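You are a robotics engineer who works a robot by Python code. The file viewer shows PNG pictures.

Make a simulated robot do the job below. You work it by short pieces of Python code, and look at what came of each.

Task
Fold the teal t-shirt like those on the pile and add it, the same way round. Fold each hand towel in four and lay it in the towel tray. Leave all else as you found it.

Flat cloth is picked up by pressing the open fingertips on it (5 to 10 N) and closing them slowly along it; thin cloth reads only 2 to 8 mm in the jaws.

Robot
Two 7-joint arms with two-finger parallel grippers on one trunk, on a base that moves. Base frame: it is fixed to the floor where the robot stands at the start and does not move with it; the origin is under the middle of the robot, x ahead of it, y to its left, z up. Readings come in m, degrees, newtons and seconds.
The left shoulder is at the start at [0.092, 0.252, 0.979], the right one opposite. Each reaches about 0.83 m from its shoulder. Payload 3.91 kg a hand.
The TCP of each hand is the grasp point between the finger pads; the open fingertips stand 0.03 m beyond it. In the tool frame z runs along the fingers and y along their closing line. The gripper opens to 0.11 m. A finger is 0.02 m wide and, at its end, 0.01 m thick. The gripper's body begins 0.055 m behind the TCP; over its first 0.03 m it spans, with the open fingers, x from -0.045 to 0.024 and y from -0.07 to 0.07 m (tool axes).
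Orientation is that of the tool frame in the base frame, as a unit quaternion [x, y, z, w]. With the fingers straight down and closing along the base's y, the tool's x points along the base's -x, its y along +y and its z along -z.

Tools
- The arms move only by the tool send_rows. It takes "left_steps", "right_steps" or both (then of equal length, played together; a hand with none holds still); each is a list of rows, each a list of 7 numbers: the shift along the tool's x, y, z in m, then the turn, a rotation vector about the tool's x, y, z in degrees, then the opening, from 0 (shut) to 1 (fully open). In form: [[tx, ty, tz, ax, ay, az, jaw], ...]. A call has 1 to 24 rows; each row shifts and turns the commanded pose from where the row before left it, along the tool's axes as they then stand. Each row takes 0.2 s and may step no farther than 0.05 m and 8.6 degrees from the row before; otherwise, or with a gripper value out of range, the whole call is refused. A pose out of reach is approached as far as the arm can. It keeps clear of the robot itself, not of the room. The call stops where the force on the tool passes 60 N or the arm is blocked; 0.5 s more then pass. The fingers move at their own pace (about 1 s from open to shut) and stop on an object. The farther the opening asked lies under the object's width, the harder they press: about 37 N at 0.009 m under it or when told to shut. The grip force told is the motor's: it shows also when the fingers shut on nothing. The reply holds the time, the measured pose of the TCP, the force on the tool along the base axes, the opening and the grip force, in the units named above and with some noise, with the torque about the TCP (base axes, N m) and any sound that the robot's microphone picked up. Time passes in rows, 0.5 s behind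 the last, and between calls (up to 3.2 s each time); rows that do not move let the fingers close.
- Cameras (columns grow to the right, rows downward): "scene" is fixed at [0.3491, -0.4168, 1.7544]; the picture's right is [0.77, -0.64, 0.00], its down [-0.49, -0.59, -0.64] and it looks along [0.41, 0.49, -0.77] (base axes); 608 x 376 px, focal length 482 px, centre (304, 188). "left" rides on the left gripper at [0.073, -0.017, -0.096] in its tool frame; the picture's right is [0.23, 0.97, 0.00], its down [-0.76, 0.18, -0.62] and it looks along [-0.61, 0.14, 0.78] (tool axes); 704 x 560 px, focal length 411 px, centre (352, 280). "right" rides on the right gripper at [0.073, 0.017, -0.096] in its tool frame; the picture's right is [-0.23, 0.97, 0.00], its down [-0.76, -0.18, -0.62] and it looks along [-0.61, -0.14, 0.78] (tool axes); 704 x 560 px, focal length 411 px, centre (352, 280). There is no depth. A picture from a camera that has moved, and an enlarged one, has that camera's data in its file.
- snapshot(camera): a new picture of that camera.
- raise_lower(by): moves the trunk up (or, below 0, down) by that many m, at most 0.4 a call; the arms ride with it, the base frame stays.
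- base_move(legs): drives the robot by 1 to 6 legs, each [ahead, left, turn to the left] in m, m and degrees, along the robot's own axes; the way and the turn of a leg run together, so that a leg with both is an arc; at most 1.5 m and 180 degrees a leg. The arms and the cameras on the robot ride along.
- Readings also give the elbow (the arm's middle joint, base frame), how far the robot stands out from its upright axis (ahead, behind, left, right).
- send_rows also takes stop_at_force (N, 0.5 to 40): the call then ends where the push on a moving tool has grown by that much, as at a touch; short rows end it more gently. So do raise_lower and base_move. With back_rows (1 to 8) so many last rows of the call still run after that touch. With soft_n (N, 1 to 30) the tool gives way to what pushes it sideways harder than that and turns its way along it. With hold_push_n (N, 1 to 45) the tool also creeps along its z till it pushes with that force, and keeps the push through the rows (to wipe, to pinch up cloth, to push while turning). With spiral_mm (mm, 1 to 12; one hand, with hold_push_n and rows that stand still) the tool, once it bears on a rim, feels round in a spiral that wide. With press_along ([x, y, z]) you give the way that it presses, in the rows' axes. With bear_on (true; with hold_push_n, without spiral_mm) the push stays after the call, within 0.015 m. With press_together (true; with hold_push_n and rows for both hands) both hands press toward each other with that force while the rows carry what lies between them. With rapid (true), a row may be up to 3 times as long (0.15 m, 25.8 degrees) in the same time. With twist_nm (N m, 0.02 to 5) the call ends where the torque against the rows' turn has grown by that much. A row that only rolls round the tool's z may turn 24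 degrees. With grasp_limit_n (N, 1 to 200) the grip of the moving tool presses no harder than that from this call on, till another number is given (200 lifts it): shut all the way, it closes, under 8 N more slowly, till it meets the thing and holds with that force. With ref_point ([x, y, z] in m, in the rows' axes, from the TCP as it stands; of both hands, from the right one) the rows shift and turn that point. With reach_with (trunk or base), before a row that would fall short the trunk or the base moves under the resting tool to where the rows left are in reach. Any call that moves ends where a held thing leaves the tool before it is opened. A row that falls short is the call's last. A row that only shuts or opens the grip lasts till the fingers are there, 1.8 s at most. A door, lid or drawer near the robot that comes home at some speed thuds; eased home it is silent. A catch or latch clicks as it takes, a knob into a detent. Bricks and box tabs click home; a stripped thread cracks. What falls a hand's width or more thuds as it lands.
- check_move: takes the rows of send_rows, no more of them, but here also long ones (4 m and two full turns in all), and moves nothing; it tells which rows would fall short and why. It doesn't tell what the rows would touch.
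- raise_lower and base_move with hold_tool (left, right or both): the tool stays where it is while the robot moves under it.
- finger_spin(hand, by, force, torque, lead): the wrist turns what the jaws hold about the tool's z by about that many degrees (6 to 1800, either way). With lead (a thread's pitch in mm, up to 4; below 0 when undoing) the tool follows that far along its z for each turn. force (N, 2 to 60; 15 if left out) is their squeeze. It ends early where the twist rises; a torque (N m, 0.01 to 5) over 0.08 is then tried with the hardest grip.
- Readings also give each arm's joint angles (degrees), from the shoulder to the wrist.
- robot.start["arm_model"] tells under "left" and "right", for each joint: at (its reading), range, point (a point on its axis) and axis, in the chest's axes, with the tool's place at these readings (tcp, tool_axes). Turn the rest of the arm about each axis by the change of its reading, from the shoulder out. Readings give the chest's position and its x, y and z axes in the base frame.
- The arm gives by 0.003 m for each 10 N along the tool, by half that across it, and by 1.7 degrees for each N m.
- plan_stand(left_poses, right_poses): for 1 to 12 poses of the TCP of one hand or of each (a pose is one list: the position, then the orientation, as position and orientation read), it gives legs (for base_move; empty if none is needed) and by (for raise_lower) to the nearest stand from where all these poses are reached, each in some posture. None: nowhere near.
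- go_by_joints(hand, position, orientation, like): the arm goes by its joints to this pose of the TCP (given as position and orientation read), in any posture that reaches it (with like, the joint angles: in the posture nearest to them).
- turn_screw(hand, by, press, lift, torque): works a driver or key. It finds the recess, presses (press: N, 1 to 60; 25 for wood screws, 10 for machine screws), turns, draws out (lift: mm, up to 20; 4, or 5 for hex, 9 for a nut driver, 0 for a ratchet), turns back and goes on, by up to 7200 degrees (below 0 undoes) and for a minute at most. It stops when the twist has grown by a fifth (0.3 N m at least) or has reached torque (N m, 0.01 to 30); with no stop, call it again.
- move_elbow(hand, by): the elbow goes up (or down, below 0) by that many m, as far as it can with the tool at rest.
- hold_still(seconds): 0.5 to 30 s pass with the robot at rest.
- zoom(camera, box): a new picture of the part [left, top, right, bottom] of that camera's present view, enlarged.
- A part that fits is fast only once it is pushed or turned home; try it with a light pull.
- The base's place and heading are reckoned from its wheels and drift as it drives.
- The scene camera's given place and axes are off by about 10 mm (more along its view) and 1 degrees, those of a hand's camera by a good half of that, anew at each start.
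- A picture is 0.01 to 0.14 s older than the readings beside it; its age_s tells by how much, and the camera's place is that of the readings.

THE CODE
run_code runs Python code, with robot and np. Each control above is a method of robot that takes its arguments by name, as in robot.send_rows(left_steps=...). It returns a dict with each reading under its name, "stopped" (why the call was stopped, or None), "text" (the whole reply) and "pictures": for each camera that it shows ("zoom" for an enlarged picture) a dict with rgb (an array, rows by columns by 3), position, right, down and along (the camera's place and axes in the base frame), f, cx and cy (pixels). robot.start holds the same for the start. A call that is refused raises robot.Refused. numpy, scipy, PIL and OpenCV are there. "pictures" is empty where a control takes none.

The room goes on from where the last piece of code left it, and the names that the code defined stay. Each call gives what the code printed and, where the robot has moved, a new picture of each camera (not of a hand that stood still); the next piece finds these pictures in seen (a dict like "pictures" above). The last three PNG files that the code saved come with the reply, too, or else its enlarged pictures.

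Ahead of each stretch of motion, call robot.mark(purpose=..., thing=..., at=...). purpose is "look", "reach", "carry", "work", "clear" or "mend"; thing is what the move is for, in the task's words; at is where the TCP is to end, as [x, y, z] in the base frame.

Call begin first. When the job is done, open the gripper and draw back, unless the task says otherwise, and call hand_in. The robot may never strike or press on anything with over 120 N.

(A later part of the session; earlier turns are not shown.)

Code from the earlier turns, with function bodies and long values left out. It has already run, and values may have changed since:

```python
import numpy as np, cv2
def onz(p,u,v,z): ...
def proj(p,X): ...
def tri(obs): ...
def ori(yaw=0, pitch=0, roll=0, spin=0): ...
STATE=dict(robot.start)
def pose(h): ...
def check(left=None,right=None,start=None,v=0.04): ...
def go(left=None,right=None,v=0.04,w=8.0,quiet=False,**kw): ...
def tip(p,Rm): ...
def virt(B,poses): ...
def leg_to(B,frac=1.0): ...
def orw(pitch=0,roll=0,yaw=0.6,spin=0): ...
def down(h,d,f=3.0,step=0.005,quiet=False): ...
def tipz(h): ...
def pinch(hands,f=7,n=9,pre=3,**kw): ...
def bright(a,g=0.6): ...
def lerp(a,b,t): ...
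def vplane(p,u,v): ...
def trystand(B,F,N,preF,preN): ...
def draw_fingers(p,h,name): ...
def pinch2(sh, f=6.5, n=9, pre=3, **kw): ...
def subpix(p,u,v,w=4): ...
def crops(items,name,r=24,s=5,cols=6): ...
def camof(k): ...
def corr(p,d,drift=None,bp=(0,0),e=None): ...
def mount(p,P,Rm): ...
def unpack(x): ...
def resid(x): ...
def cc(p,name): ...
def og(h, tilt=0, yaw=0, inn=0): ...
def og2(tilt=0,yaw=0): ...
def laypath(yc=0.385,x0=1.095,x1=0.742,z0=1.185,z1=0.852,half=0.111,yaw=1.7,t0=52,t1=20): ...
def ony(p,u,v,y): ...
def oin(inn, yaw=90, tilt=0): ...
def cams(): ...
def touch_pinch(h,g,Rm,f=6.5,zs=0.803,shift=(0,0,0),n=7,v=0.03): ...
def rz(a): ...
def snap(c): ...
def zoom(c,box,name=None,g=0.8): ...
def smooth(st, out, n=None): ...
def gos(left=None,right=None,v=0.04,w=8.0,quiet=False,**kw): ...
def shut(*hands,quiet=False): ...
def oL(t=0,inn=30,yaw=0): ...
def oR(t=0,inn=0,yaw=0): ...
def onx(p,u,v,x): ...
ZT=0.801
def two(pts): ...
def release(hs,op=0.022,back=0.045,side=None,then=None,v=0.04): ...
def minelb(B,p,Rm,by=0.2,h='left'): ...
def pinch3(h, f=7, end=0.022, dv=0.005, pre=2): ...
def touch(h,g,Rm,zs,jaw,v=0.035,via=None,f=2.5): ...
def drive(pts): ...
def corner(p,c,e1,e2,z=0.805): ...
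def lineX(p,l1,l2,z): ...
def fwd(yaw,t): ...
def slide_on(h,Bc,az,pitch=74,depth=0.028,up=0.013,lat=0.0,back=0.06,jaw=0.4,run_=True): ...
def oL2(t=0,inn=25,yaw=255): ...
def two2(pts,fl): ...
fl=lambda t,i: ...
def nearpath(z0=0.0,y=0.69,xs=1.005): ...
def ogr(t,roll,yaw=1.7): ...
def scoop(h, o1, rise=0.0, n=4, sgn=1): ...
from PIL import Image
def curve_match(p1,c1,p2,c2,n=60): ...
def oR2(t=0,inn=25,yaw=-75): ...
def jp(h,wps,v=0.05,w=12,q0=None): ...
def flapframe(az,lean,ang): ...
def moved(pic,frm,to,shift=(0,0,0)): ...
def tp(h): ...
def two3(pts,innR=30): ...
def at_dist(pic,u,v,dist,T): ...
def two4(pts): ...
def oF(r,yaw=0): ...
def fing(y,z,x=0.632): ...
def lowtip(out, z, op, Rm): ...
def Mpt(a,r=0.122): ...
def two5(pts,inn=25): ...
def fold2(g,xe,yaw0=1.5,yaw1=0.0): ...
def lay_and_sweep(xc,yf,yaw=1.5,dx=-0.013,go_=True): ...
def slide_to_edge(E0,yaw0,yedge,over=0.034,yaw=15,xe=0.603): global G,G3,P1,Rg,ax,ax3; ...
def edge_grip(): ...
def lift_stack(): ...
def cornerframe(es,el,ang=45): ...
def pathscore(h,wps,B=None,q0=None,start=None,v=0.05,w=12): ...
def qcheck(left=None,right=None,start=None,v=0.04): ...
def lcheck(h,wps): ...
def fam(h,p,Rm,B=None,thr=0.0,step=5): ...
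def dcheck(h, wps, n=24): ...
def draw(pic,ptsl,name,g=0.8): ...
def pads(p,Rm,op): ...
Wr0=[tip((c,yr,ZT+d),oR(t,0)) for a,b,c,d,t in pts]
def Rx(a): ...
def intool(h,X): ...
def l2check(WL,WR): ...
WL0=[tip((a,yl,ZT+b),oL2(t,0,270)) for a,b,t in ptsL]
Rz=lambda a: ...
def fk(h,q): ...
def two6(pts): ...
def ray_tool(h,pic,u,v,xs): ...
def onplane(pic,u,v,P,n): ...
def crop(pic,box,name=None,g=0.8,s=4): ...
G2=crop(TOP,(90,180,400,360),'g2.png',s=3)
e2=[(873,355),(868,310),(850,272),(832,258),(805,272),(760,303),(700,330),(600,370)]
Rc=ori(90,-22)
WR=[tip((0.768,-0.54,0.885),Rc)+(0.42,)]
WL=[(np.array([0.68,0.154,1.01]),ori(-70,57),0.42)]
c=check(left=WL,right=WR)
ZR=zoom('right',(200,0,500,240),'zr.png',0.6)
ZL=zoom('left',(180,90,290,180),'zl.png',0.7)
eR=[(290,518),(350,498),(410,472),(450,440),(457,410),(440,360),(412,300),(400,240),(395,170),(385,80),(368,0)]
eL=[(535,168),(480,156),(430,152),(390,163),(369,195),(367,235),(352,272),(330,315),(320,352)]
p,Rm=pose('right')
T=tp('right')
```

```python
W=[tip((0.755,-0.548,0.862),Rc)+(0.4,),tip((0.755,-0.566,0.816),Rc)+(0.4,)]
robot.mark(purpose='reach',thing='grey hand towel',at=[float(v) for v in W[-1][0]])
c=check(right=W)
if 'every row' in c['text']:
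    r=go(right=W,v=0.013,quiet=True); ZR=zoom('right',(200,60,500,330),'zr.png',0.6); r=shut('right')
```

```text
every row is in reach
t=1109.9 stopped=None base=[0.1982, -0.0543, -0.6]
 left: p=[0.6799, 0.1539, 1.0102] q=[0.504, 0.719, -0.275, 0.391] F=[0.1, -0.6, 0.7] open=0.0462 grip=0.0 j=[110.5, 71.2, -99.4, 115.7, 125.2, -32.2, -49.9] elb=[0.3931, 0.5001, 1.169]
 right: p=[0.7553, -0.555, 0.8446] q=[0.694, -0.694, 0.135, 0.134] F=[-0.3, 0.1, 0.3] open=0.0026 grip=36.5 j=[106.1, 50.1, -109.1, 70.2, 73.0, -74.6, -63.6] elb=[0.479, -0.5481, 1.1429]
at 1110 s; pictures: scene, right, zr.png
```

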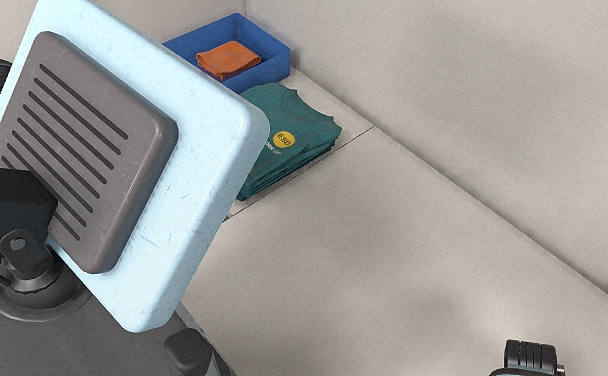

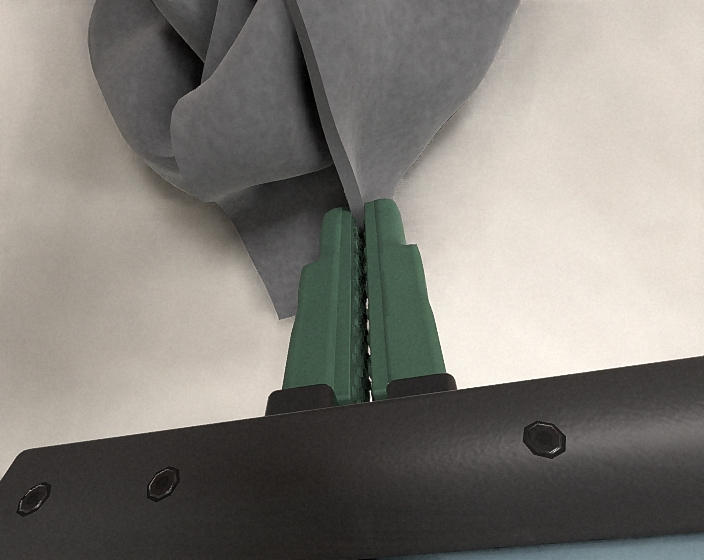

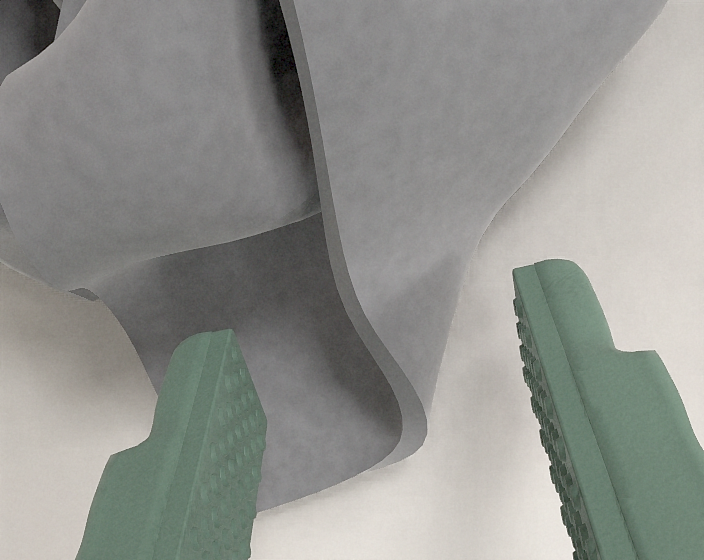

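```python
hang=[tip((0.745,-0.52,0.93),ori(90,-14)),tip((0.69,-0.36,1.12),ori(85,3)),tip((0.63,-0.19,1.25),Rx(18)@ori(80))]
robot.mark(purpose='work',thing='grey hand towel',at=[float(v) for v in hang[-1][0]])
c=check(right=hang)
if 'every row' in c['text']:
    r=gos(right=hang,v=0.03,w=6); robot.hold_still(seconds=2.5)
    HL=snap('left'); HR=snap('right'); HS=snap('scene'); Image.fromarray(bright(HL['rgb'],0.8)).save('l.png')
```

```text
every row is in reach
t=1117.3 stopped=None base=[0.1982, -0.0543, -0.6]
 left: p=[0.6801, 0.1543, 1.0099] q=[0.504, 0.719, -0.275, 0.391] F=[0.1, -0.7, 0.7] open=0.0462 grip=0.1 j=[111.4, 71.1, -100.7, 115.7, 125.8, -31.8, -50.4] elb=[0.394, 0.4992, 1.1711]
 right: p=[0.6297, -0.199, 1.2774] q=[-0.634, 0.757, 0.12, 0.1] F=[-0.4, -0.2, 0.0] open=0.0026 grip=36.7 j=[142.5, 38.5, -81.3, 95.5, 126.0, -97.2, -13.6] elb=[0.4861, -0.4951, 1.3222]
at 1120 s; pictures: scene, right, l.png
```

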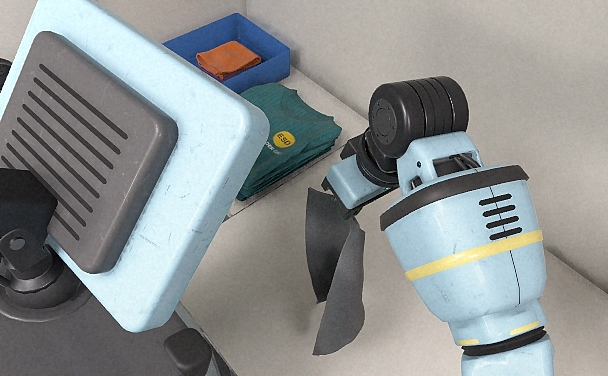

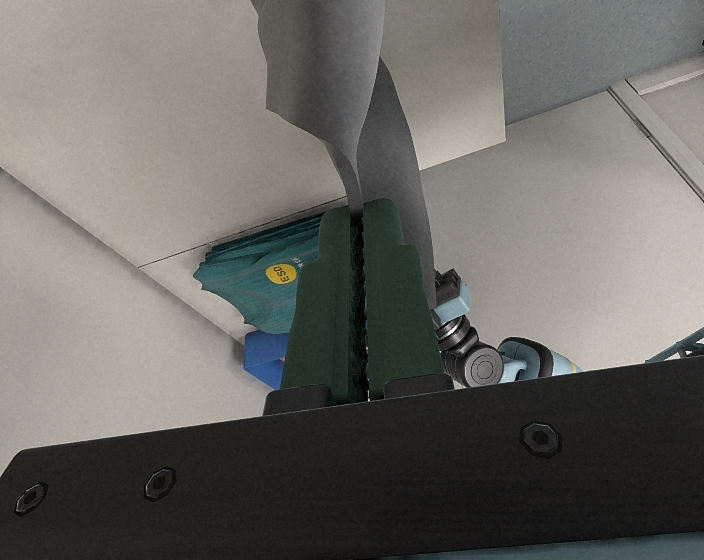

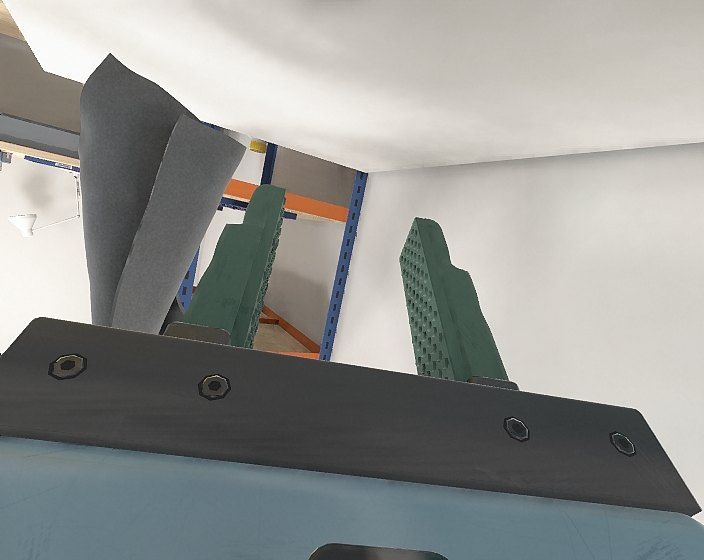

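```python
ZL=zoom('left',(40,40,290,250),'zl.png',0.7)
ZS=zoom('scene',(270,180,400,365),'zs.png',0.6)
ZR=zoom('right',(230,0,470,220),'zr.png',0.6)
T=tp('right'); print(T)
X,e=tri([(HL,110,54),(HS,314,354)]); print(X,e,np.linalg.norm(X-T))
X,e=tri([(HL,183,114),(HS,318,302)]); print(X,e,np.linalg.norm(X-T))
```

```text
[ 0.63  -0.19   1.249]
[ 0.587 -0.178  0.878] [array([8.5, 5.1]), array([-3.2,  2.2])] 0.37362502461614405
[ 0.647 -0.12   0.921] [array([5.8, 3.9]), array([-2. ,  1.9])] 0.3352205455857851
at 1121 s; pictures: zl.png, zs.png, zr.png
```

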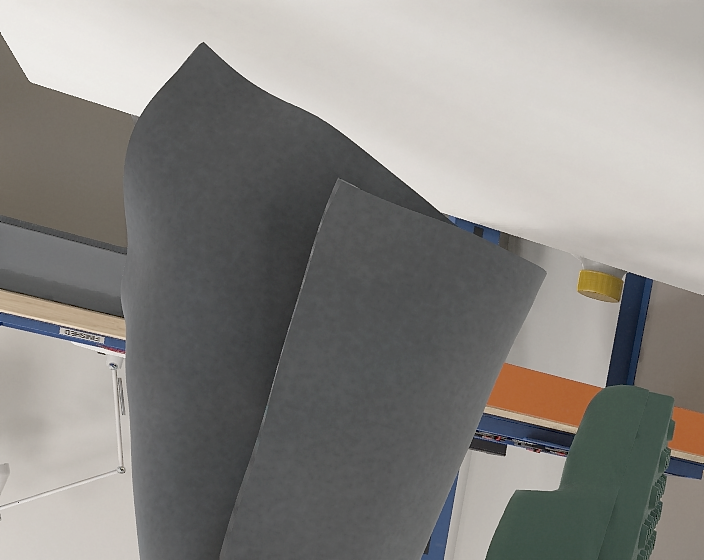

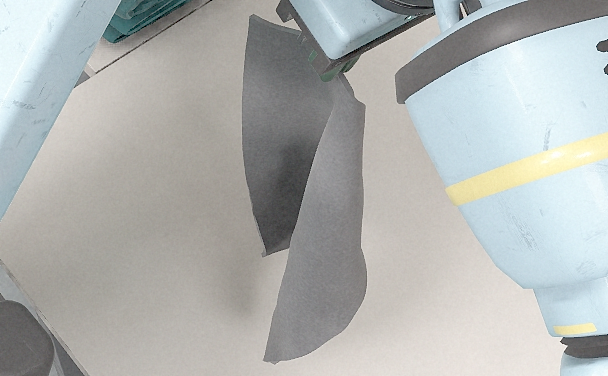

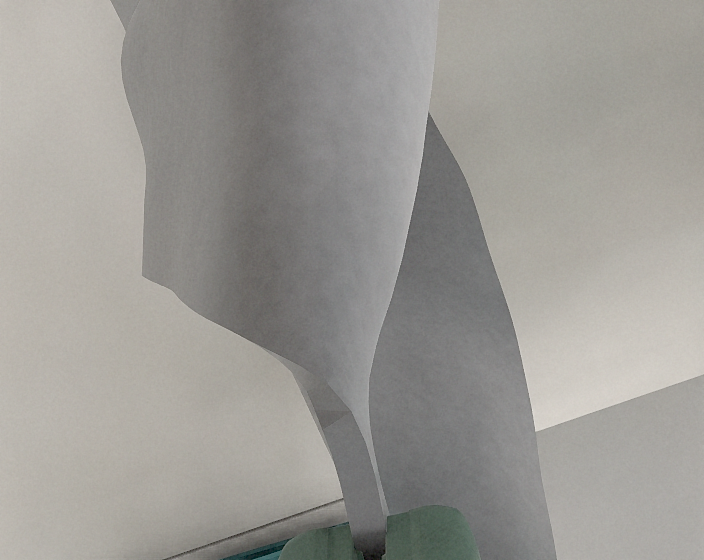

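```python
Bc=np.array([0.643,-0.128,0.921]); rot=-44; T1=np.array([0.615,-0.17,1.255])
B1=T1+Rz(rot)@(Bc-T); az=-22+rot; print(B1,az)
Rg=ori(az,88); a_=Rg[:,2]
fin=tip(B1+0.028*a_+[0,0,0.02],Rg); mid=(fin[0]-0.115*a_,Rg)
WR=[tip(T1,Rx(16)@ori(80+rot))]
robot.mark(purpose='reach',thing='grey hand towel',at=[float(v) for v in fin[0]])
c=check(left=[mid],right=WR); print(qcheck(left=[mid,fin]))
if 'every row' in c['text']:
    r=gos(left=[(*mid,0.4)],right=WR,v=0.018,w=3); robot.hold_still(seconds=2.5)
    HL=snap('left'); HS=snap('scene'); ZS=zoom('scene',(240,180,400,350),'zs.png',0.6); ZL=zoom('left',(180,0,480,260),'zl.png',0.6)
    print(proj(ZL,B1),proj(ZS,B1))
```

```text
[ 0.667 -0.135  0.927] -66
every row is in reach
every row is in reach
t=1125.8 stopped=None base=[0.1982, -0.0543, -0.6]
 left: p=[0.6208, -0.0278, 0.9514] q=[0.392, 0.603, -0.376, 0.584] F=[0.1, -0.8, 0.7] open=0.0433 grip=0.1 j=[62.9, 48.8, -75.8, 121.3, 114.9, 5.2, -64.2] elb=[0.4197, 0.4252, 1.001]
 right: p=[0.6148, -0.1779, 1.2837] q=[-0.307, 0.942, 0.131, 0.044] F=[-0.4, -0.2, 0.1] open=0.0026 grip=37.1 j=[150.6, 35.8, -90.0, 96.4, 130.9, -93.1, 30.5] elb=[0.4719, -0.481, 1.3571]
[402.671 222.046] [325.523 269.48 ]
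at 1128 s; pictures: scene, right, left, zs.png, zl.png
```

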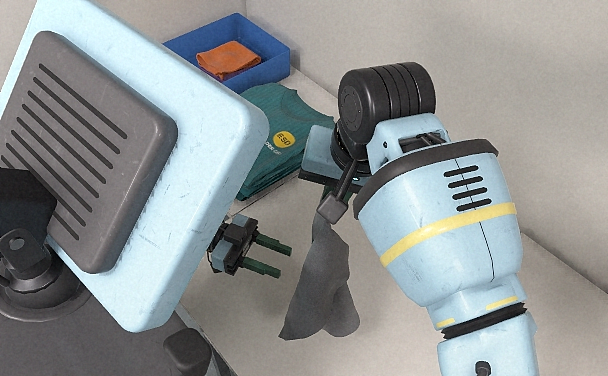

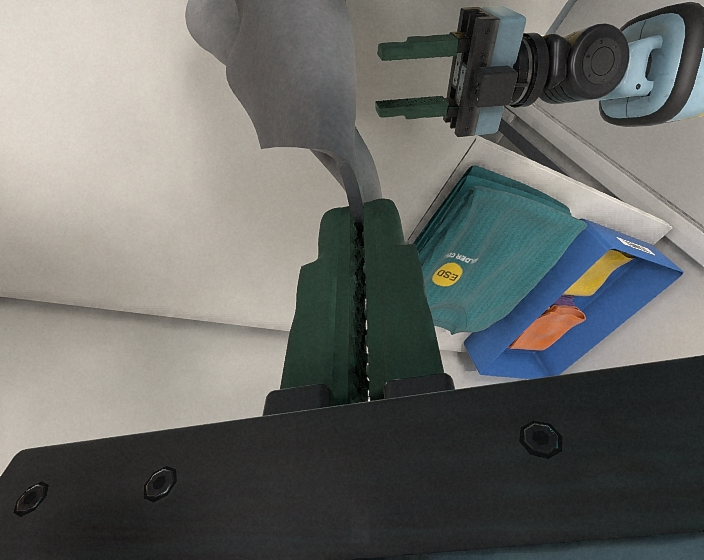

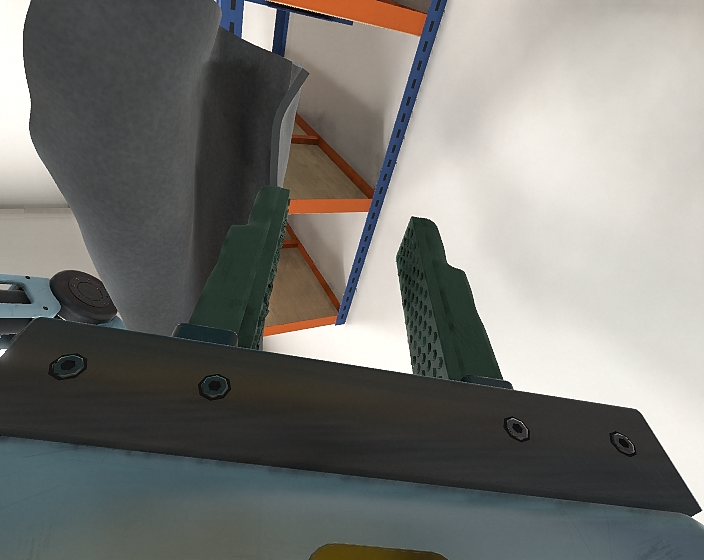

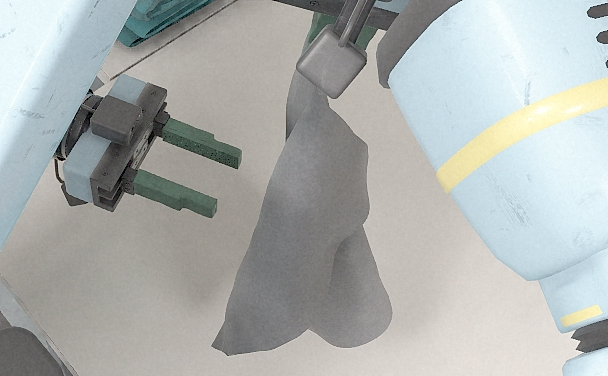

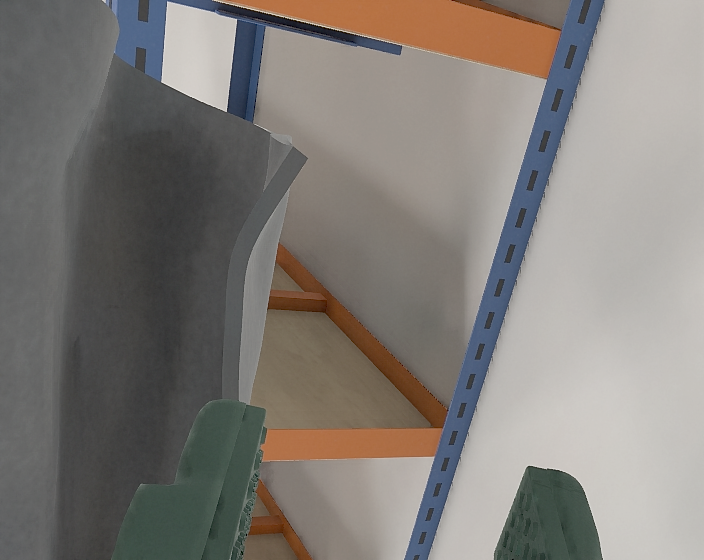

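```python
for z in (0.918,0.922,0.926,0.93,0.934):
    X=onz(ZL,300,153,z); print(z,X,intool('left',X),round(np.linalg.norm(X-tp('right')),3),proj(ZS,X))
```

```text
0.918 [ 0.644 -0.146  0.918] [ 0.029 -0.028  0.088] 0.339 [312.508 300.113]
0.922 [ 0.652 -0.167  0.922] [ 0.024 -0.029  0.11 ] 0.335 [336.637 310.417]
0.926 [ 0.66  -0.188  0.926] [ 0.02  -0.03   0.133] 0.332 [361.309 320.952]
0.93 [ 0.668 -0.209  0.93 ] [ 0.015 -0.031  0.155] 0.331 [386.541 331.727]
0.934 [ 0.676 -0.229  0.934] [ 0.01  -0.032  0.177] 0.332 [412.353 342.749]
at 1128 s; pictures: none, as the robot has not moved
```

```python
ZLa=ZL
p,Rm=pose('left')
W=[(p+0.062*Rm[:,2]-0.028*Rm[:,1]+0.006*Rm[:,0],Rm,0.36)]
c=check(left=W)
if 'every row' in c['text']:
    r=go(left=W,v=0.015); ZL=zoom('left',(220,30,480,270),'zl.png',0.6)
```

```text
every row is in reach
t=1129.8 stopped=None base=[0.1982, -0.0543, -0.6]
 left: p=[0.6196, -0.0958, 0.943] q=[0.392, 0.603, -0.376, 0.585] F=[0.2, -0.5, 0.8] open=0.0403 grip=0.0 j=[73.5, 38.0, -89.5, 117.0, 126.9, 16.6, -74.1] elb=[0.4759, 0.3742, 1.003]
 right: p=[0.6145, -0.1776, 1.2837] q=[-0.307, 0.941, 0.131, 0.044] F=[-0.4, -0.1, 0.1] open=0.0026 grip=37.1 j=[150.7, 35.8, -89.9, 96.4, 131.0, -93.1, 30.5] elb=[0.4719, -0.481, 1.3571]
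at 1130 s; pictures: scene, left, zl.png
```

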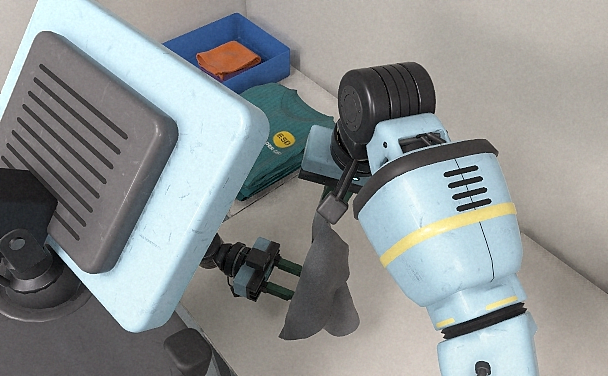

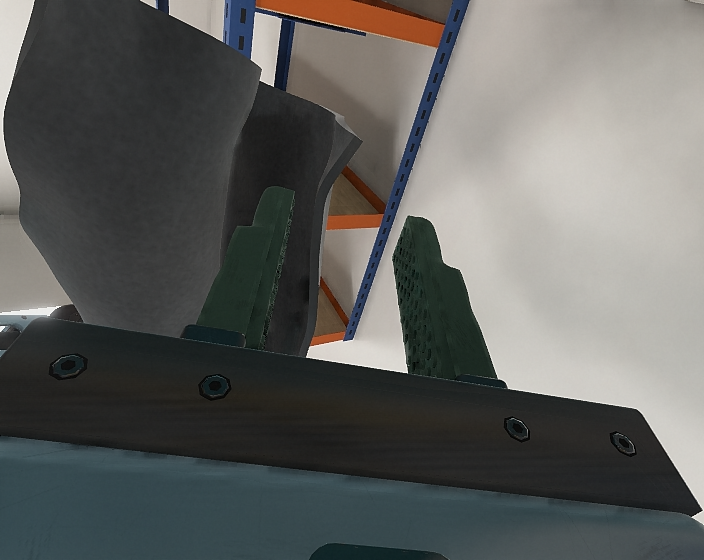

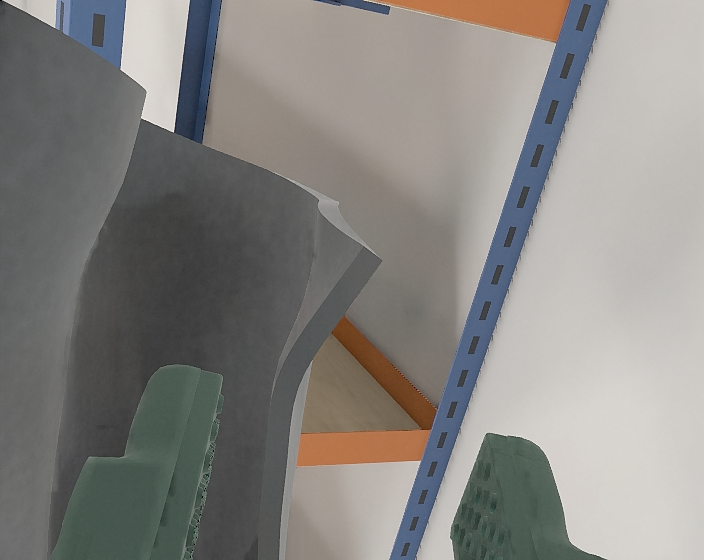

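```python
X,e=tri([(ZL,373,254),(ZLa,300,153)]); print('corner',X,e,intool('left',X))
la=[(300,153),(280,182),(255,220),(238,255),(232,300),(232,390)]
lb=[(373,254),(345,292),(310,338),(285,375),(273,430),(270,540)]
for a,b in zip(la,lb):
    X_,e=tri([(ZL,*b),(ZLa,*a)]); print(X_,intool('left',X_),e)
curve_match(ZL,lb,ZLa,la,200)
X_,e=tri([(ZL,328,203),(ZLa,281,136)]); print('bend',X_,intool('left',X_),e)
X_,e=tri([(ZL,143,120),(ZLa,115,54)]); print('back',X_,intool('left',X_),e)
X_,e=tri([(ZL,145,93),(ZLa,117,20)]); print('neighbour',X_,intool('left',X_),e)
```

```text
corner [ 0.646 -0.153  0.92 ] [array([ 1.7, -1.4]), array([-1.2,  1.1])] [0.021 0.001 0.033]
[ 0.646 -0.153  0.92 ] [0.021 0.001 0.033] [array([ 1.7, -1.4]), array([-1.2,  1.1])]
[ 0.642 -0.151  0.926] [ 0.015 -0.003  0.03 ] [array([ 1.8, -1.4]), array([-1.3,  1.1])]
[ 0.637 -0.152  0.936] [ 0.005 -0.007  0.029] [array([ 1.2, -0.8]), array([-0.9,  0.6])]
[ 0.636 -0.157  0.945] [-0.005 -0.01   0.032] [array([-0.1,  0.1]), array([ 0.1, -0.1])]
[ 0.635 -0.156  0.957] [-0.016 -0.01   0.031] [array([ 0.4, -0.2]), array([-0.3,  0.2])]
[ 0.636 -0.149  0.978] [-0.037 -0.007  0.024] [array([-0.1,  0.1]), array([ 0.1, -0.1])]
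(373, 254) [ 0.646 -0.153  0.92 ] 0.6 (298, 156)
(345, 292) [ 0.642 -0.152  0.927] 0.4 (278, 185)
(310, 338) [ 0.638 -0.154  0.936] 0.0 (254, 222)
(285, 375) [ 0.636 -0.157  0.945] 0.2 (238, 255)
(273, 430) [ 0.636 -0.157  0.957] 0.0 (232, 302)
(270, 540) [ 0.636 -0.149  0.978] 0.3 (232, 390)
bend [ 0.656 -0.194  0.924] [ 0.016 -0.007  0.075] [array([ 0.8, -0.7]), array([-0.6,  0.6])]
back [ 0.608 -0.17   0.908] [ 0.032 -0.041  0.034] [array([-5. ,  3.9]), array([ 3.6, -2.9])]
neighbour [ 0.605 -0.159  0.901] [ 0.04  -0.039  0.023] [array([-0.6,  0.4]), array([ 0.4, -0.3])]
at 1130 s; pictures: none, as the robot has not moved
```

```python
ZLb=ZL
p,Rm=pose('left')
W=[(p+0.059*Rm[:,2]-0.002*Rm[:,1]+0.002*Rm[:,0],Rm,0.33)]
c=check(left=W)
if 'every row' in c['text']:
    r=go(left=W,v=0.012); ZL=zoom('left',(220,110,480,350),'zl.png',0.6)
    print(proj(ZL,X))
```

```text
every row is in reach
t=1131.3 stopped=None base=[0.1982, -0.0543, -0.6]
 left: p=[0.6425, -0.1506, 0.9391] q=[0.392, 0.603, -0.376, 0.585] F=[0.0, -0.6, 0.8] open=0.0374 grip=0.1 j=[77.1, 27.7, -91.7, 108.2, 130.0, 18.6, -74.5] elb=[0.507, 0.3209, 1.0]
 right: p=[0.6145, -0.1777, 1.2837] q=[-0.307, 0.941, 0.131, 0.044] F=[-0.2, 0.0, 0.1] open=0.0026 grip=36.5 j=[150.7, 35.8, -89.9, 96.4, 131.0, -93.1, 30.5] elb=[0.4719, -0.481, 1.3571]
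[395.126 247.092]
at 1131 s; pictures: scene, left, zl.png
```

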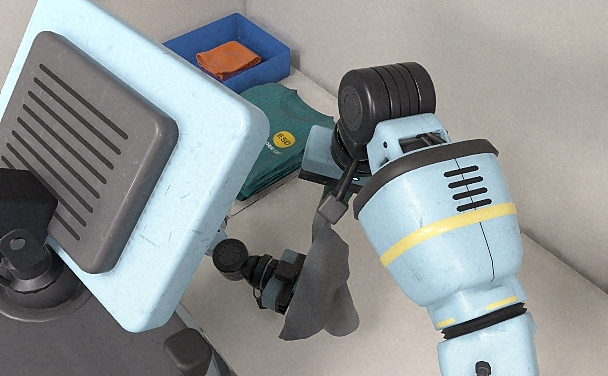

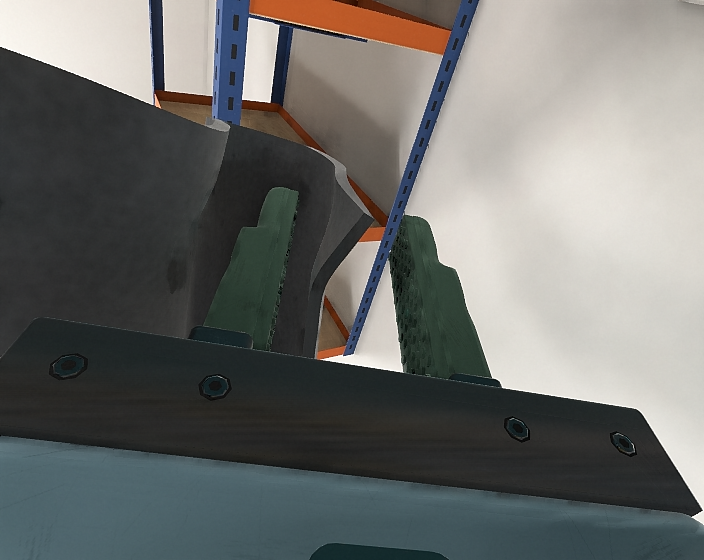

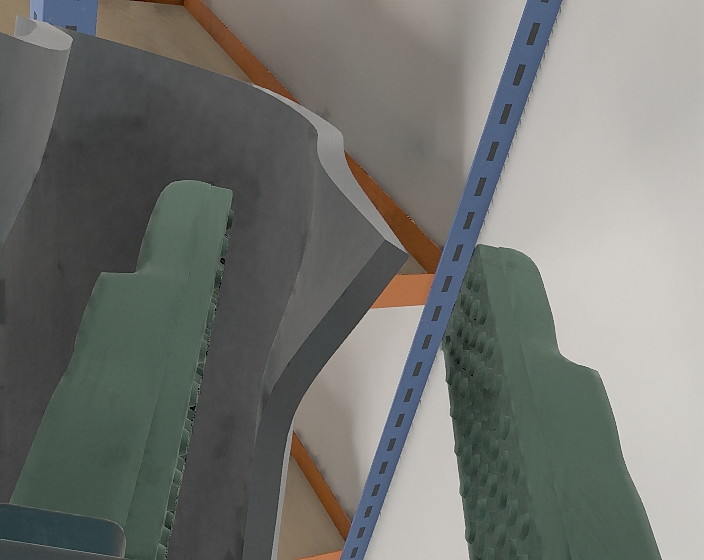

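```python
r=shut('left')
WL=[tip((0.65,-0.05,1.09),ori(-78,50)),tip((0.645,0.06,1.235),ori(-90,10))]
WR=[tip((0.625,-0.25,1.17),ori(60,30)),tip((0.63,-0.125,1.03),ori(85,55))]
RR=[tip((0.63,-0.24,1.02),ori(90,68))]
print(l2check(WL+[WL[-1]]*2+WL0,WR+RR+[tip((0.62,0.0,0.97),ori(90,68))]+Wr0))
if 0.002<STATE['left_opening']<0.0033:
    robot.mark(purpose='work',thing='grey hand towel',at=[float(v) for v in WL[-1][0]])
    c=check(left=WL,right=WR)
    if 'every row' in c['text']: r=gos(left=WL,right=WR,v=0.03,w=6.5)
```

```text
t=1132.2 stopped=None base=[0.1982, -0.0543, -0.6]
 left: p=[0.6424, -0.1505, 0.9391] q=[0.392, 0.603, -0.376, 0.584] F=[-0.1, -0.7, 0.8] open=0.0029 grip=37.4 j=[77.1, 27.8, -91.8, 108.2, 130.1, 18.6, -74.5] elb=[0.507, 0.3209, 1.0]
 right: p=[0.6145, -0.1777, 1.2837] q=[-0.306, 0.942, 0.131, 0.044] F=[-0.3, 0.0, 0.1] open=0.0026 grip=37.6 j=[150.7, 35.8, -89.9, 96.4, 131.0, -93.1, 30.5] elb=[0.4719, -0.481, 1.3571]
every row is in reach
every row is in reach
t=1136.9 stopped=None base=[0.1982, -0.0542, -0.6]
 left: p=[0.6462, 0.0656, 1.2633] q=[0.704, 0.704, -0.063, 0.062] F=[-0.1, -0.9, -0.2] open=0.0029 grip=37.2 j=[153.8, 32.7, -99.8, 92.5, 130.4, -92.7, -28.3] elb=[0.4809, 0.3482, 1.3719]
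 right: p=[0.6277, -0.1492, 1.0479] q=[-0.6, 0.652, 0.314, 0.341] F=[-0.8, 0.1, 0.6] open=0.0026 grip=36.5 j=[109.5, 55.9, -91.0, 121.3, 114.9, -37.9, -34.7] elb=[0.457, -0.57, 1.169]
at 1137 s; pictures: scene, right, left
```

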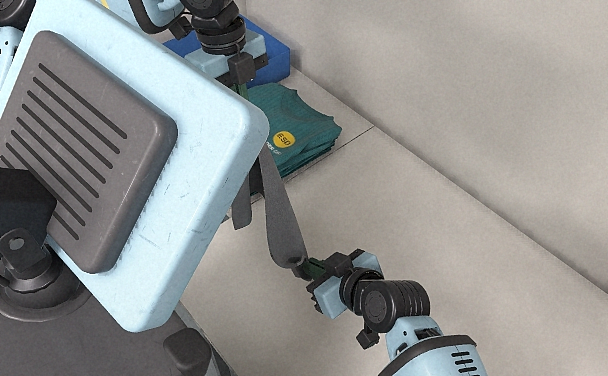

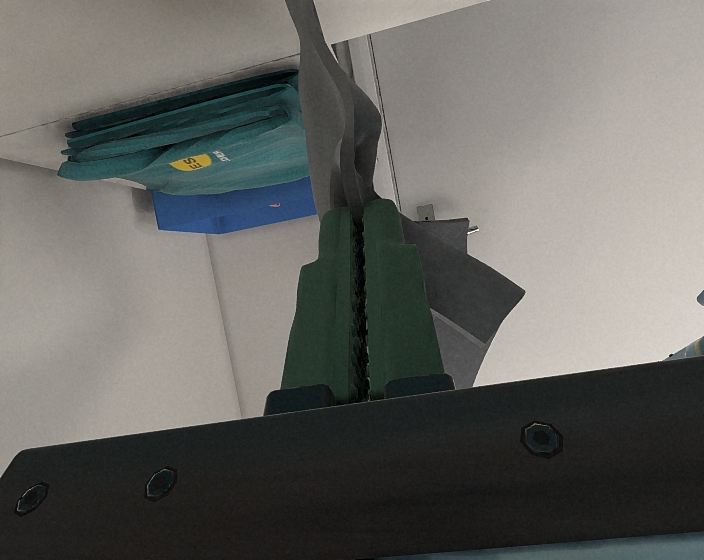

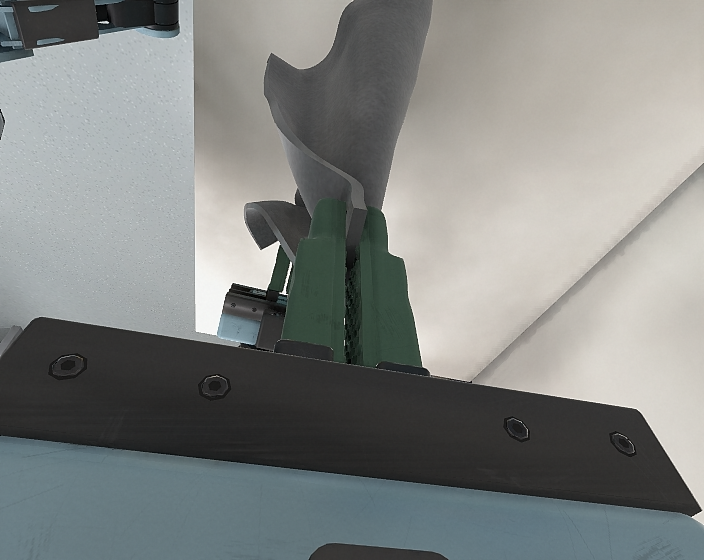

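```python
robot.mark(purpose='clear',thing='grey hand towel',at=[float(v) for v in RR[0][0]])
p,Rm=pose('right')
W=[(p,Rm,0.3),(p,Rm,0.4),(p-0.05*Rm[:,2],Rm,0.4),RR[0]+(0.4,)]
c=check(right=W)
if 'every row' in c['text']:
    r=go(right=W,v=[0.03,0.03,0.02,0.025],w=5); robot.hold_still(seconds=4)
    HR=snap('right'); HL=snap('left'); HS=snap('scene'); Image.fromarray(bright(HR['rgb'],0.7)).save('r.png'); Image.fromarray(bright(HL['rgb'],0.7)).save('l.png')
    ZS=zoom('scene',(200,130,340,290),'zs.png',0.6)
```

```text
every row is in reach
t=1140.3 stopped=None base=[0.1982, -0.0542, -0.6]
 left: p=[0.6463, 0.0658, 1.2632] q=[0.704, 0.704, -0.063, 0.062] F=[-0.1, -0.4, 0.0] open=0.0029 grip=37.6 j=[153.9, 32.7, -99.8, 92.5, 130.4, -92.7, -28.3] elb=[0.4811, 0.3479, 1.3709]
 right: p=[0.6295, -0.2682, 1.0315] q=[0.587, -0.585, -0.395, -0.397] F=[-0.9, 0.0, 0.2] open=0.0436 grip=0.1 j=[92.6, 71.1, -80.0, 111.3, 147.4, -51.4, -79.7] elb=[0.3748, -0.6151, 1.138]
at 1146 s; pictures: scene, right, r.png, l.png, zs.png
```

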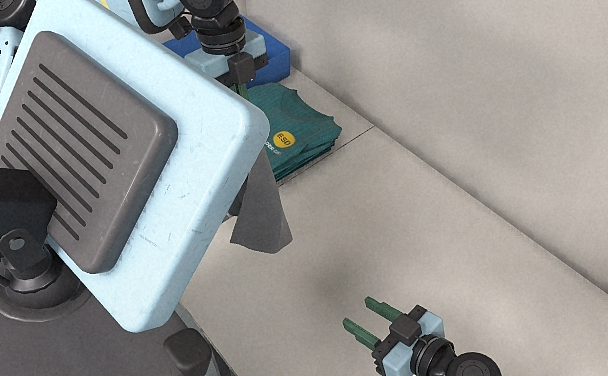

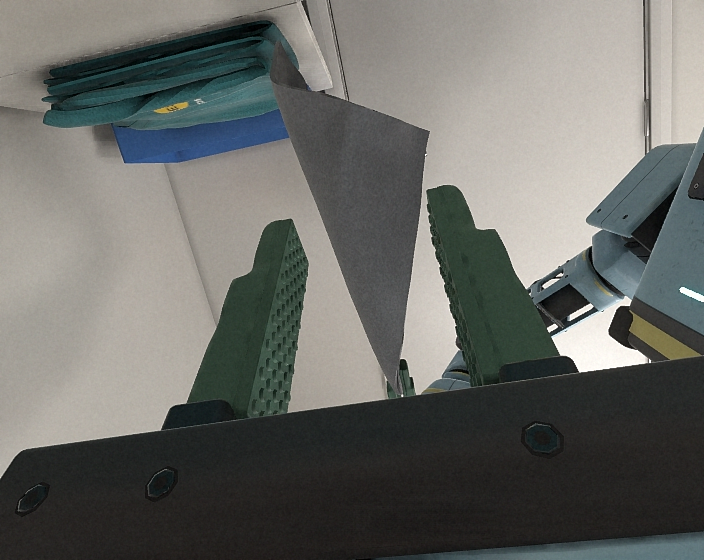

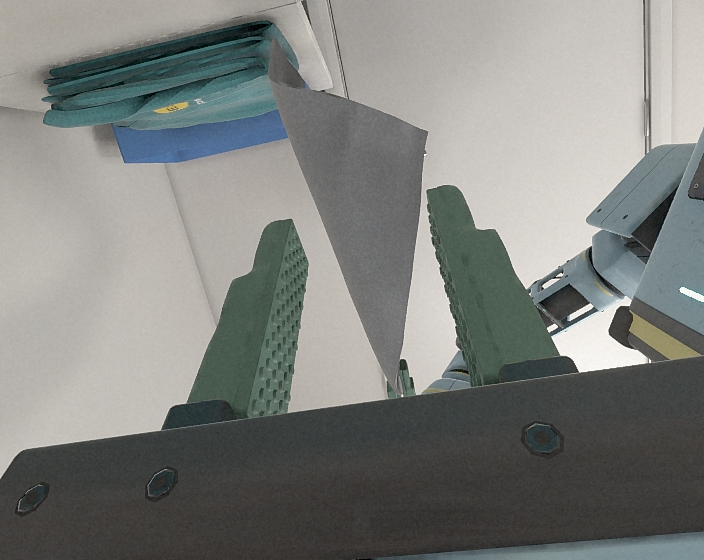

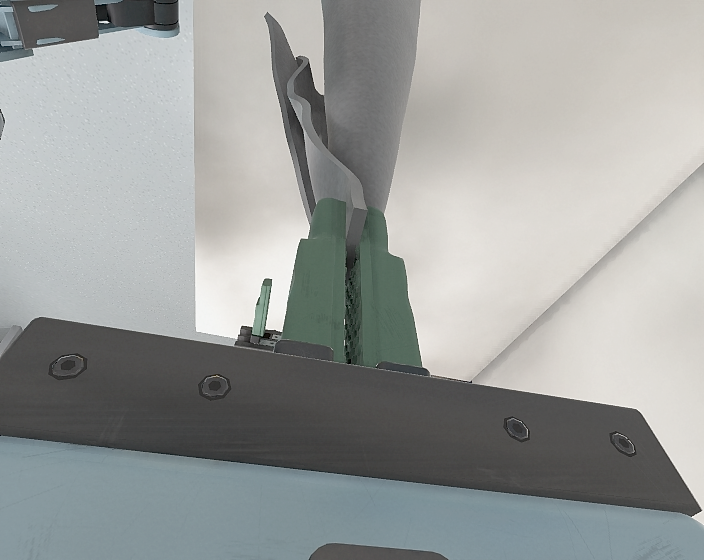

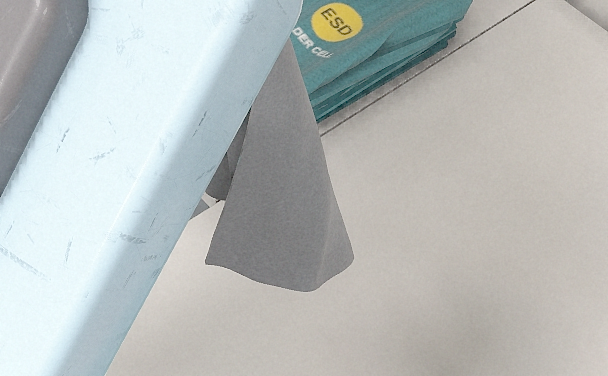

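```python
T=tp('left'); print(T)
A,e=tri([(HR,428,131),(HL,268,13)]); print(A,e,np.linalg.norm(A-T),proj(HS,A))
A_,e=tri([(HR,428,131),(HS,231,241)]); print(A_,e,np.linalg.norm(A_-T),proj(HL,A_))
ZL=zoom('left',(230,0,430,270),'zl.png',0.6); ZR=zoom('right',(250,20,450,200),'zr.png',0.6)
sR=[(428,131),(400,119),(375,109),(345,98),(320,91),(290,88),(273,85)]
sS=[(206,263),(230,270),(255,282),(285,290),(310,292),(335,278),(353,260)]
curve_match(HR,sR,ZS,sS,200)
```

```text
[0.646 0.061 1.234]
[0.576 0.044 0.985] [array([ 1.4, -0.1]), array([1.7, 0.2])] 0.25916803469995714 [232.221 248.286]
[0.579 0.058 0.985] [array([-3.2,  2.1]), array([-1.3,  1.4])] 0.2571615591649983 [275.69   -5.404]
(428, 131) [0.577 0.061 0.984] 2.9 (206, 263)
(400, 119) [0.602 0.035 0.969] 0.0 (250, 280)
(375, 109) [0.623 0.014 0.957] 0.0 (286, 290)
(345, 98) [0.647 0.007 0.943] 0.3 (315, 289)
(320, 91) [0.667 0.012 0.932] 0.0 (331, 280)
(290, 88) [0.695 0.021 0.922] 0.3 (350, 263)
(273, 85) [0.707 0.026 0.914] 9.5 (353, 260)
at 1149 s; pictures: zl.png, zr.png
```

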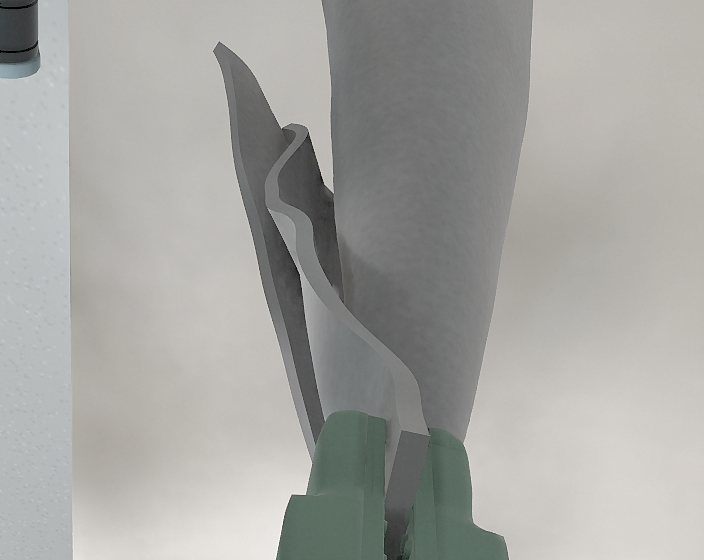

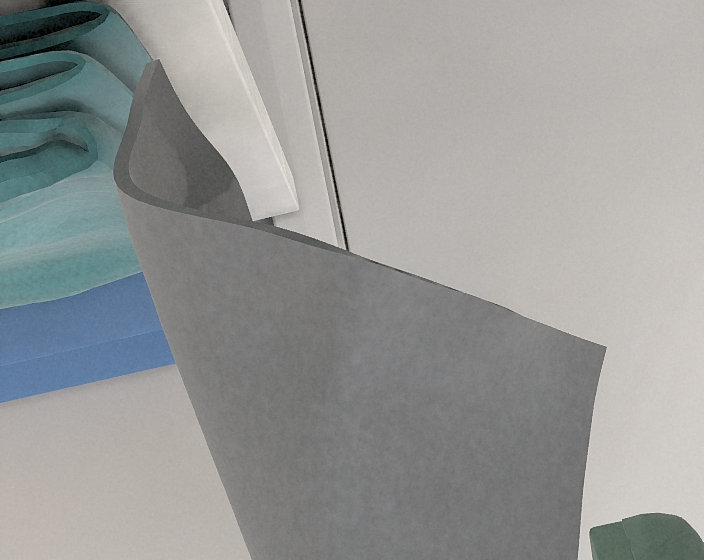

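```python
sR=[(606,347),(560,331),(510,309),(450,286),(400,269),(340,250),(260,226)]
sL=[(220,43),(242,62),(262,95),(283,128)]
curve_match(ZL,sL,ZR,sR,200)
A0=np.array([0.576,0.046,0.985]); T0=tp('left')
for rot,az0 in ((115,-40),):
    T1=np.array([0.60,0.08,1.235]); A1=T1+Rz(rot)@(A0-T0); az=az0+rot; print(A1,az)
    Rg=ori(az+4,66); a_=Rg[:,2]
    fin=tip(A1+0.028*a_-0.018*Rg[:,0],Rg); mid=(fin[0]-0.115*a_,Rg)
    WL=[tip(T1,ori(-90+rot,10))]
    print(l2check(WL*2+[tip((0.61,0.13,1.15),ori(-50,0))]+WL0,[mid,fin,tip((0.61,-0.1,1.05),ori(85,30))]+Wr0))
    c=check(left=WL,right=[mid])
```

```text
(220, 43) [0.574 0.039 0.986] 1.5 (606, 347)
(242, 62) [0.582 0.033 0.982] 0.0 (580, 338)
(262, 95) [0.591 0.022 0.978] 0.7 (552, 328)
(283, 128) [0.6   0.009 0.972] 0.4 (517, 312)
[0.643 0.022 0.986] 75
every row is in reach
every row is in reach
at 1150 s; pictures: scene
```

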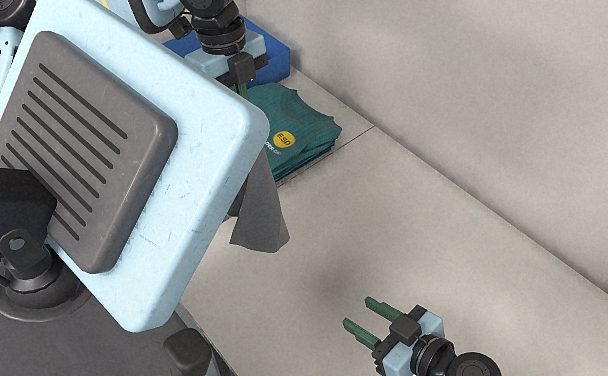

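```python
rot=124; A0=np.array([0.575,0.041,0.985]); T1=np.array([0.595,0.075,1.235]); A1=T1+Rz(rot)@(A0-T0); az=-49+rot; print(A1,az)
Rg=ori(az+2,68); a_=Rg[:,2]
fin=tip(A1+0.028*a_-0.018*Rg[:,0],Rg); mid=(fin[0]-0.12*a_,Rg)
WL=[tip(T1,ori(-90+rot,10))]
robot.mark(purpose='reach',thing='grey hand towel',at=[float(v) for v in fin[0]])
c=check(left=WL,right=[mid])
if 'every row' in c['text']:
    r=gos(left=WL,right=[(*mid,0.4)],v=0.025,w=5); robot.hold_still(seconds=4)
    HR=snap('right'); HL=snap('left'); HS=snap('scene'); Image.fromarray(bright(HR['rgb'],0.7)).save('r.png'); Image.fromarray(bright(HL['rgb'],0.7)).save('l.png')
    print(proj(HR,A1),proj(HL,A1))
```

```text
[0.651 0.027 0.986] 75
every row is in reach
t=1158.5 stopped=None base=[0.1982, -0.0543, -0.6]
 left: p=[0.5909, 0.072, 1.2652] q=[-0.29, 0.953, 0.025, 0.082] F=[0.1, -0.5, -0.6] open=0.0029 grip=37.0 j=[159.1, 31.3, -96.2, 105.1, 123.7, -100.4, 107.6] elb=[0.4651, 0.341, 1.393]
 right: p=[0.6275, -0.0767, 1.0474] q=[-0.516, 0.65, 0.35, 0.435] F=[-1.1, 0.3, 0.3] open=0.0436 grip=0.1 j=[133.6, 40.8, -126.2, 124.9, 100.1, 4.9, -8.4] elb=[0.5031, -0.51, 1.257]
[354.185 105.477] [267.265  20.429]
at 1163 s; pictures: scene, right, left, r.png, l.png
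```

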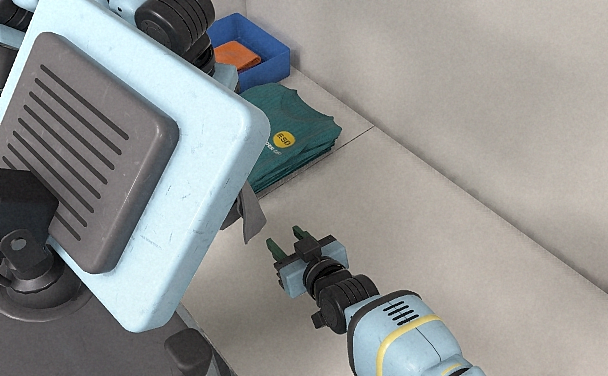

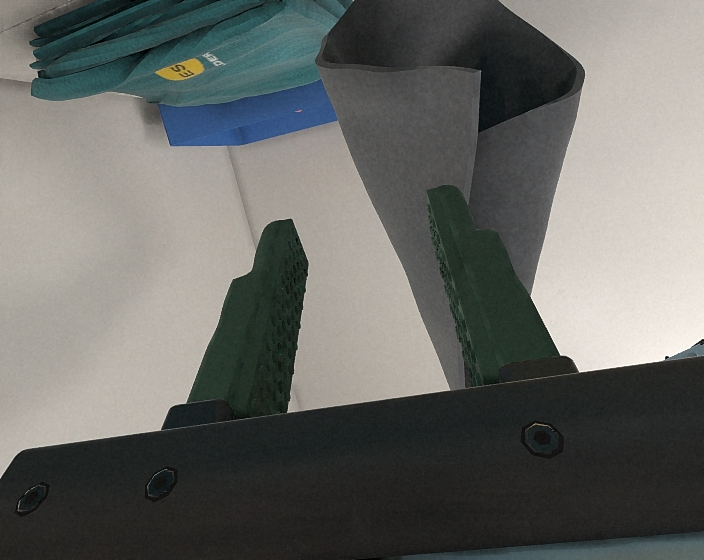

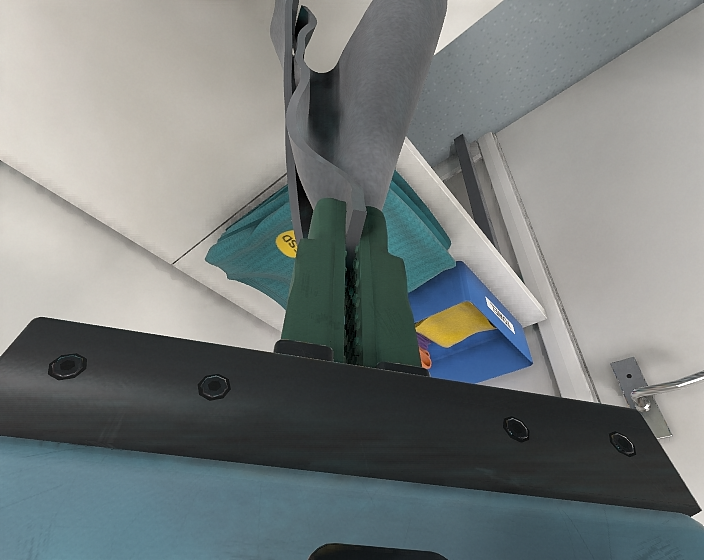

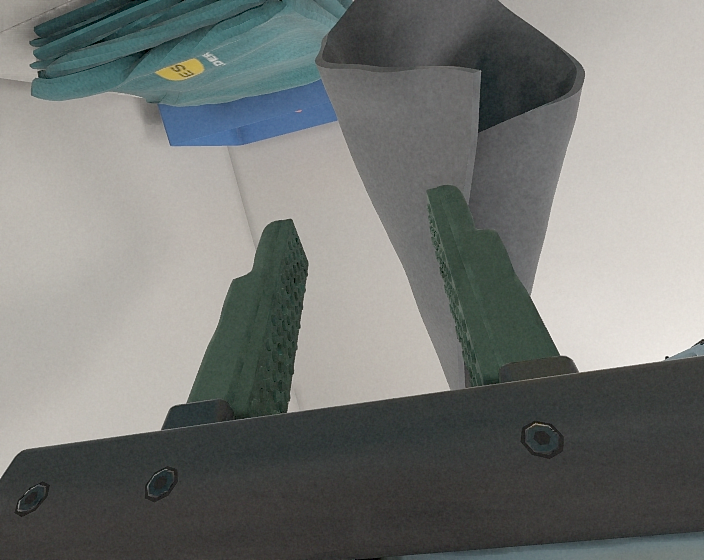

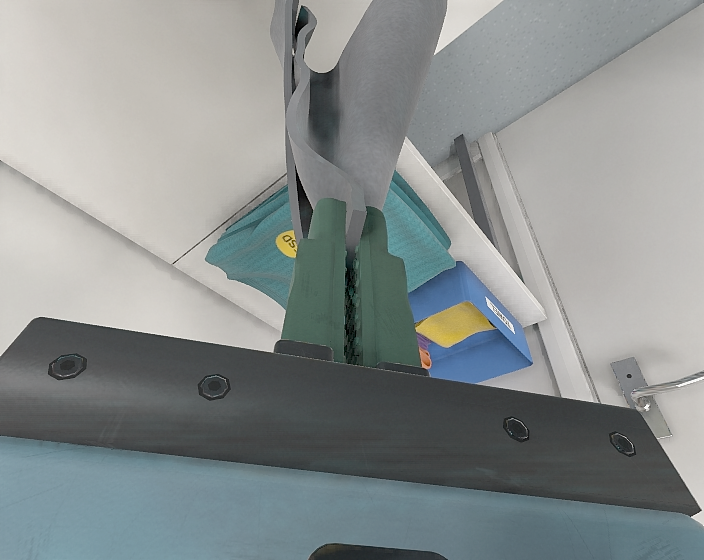

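```python
ZS=zoom('scene',(210,170,300,255),'zs.png',0.6); ZR=zoom('right',(300,0,600,240),'zr.png',0.6)
A,e=tri([(HR,480,70),(HS,246,243)]); print(A,e,np.linalg.norm(A-tp('left')),proj(HL,A))
for u,v,z in [(480,70,0.985),(450,67,0.977),(420,67,0.968),(385,70,0.957),(350,67,0.945),(320,62,0.93)]: print(onz(HR,u,v,z))
```

```text
[0.596 0.035 0.987] [array([-11.3,   7.6]), array([-2.2,  2.1])] 0.2514975551563933 [322.76  -27.185]
[0.591 0.039 0.985]
[0.606 0.06  0.977]
[0.625 0.089 0.968]
[0.654 0.128 0.957]
[0.683 0.144 0.945]
[0.713 0.166 0.93 ]
at 1163 s; pictures: zs.png, zr.png
```

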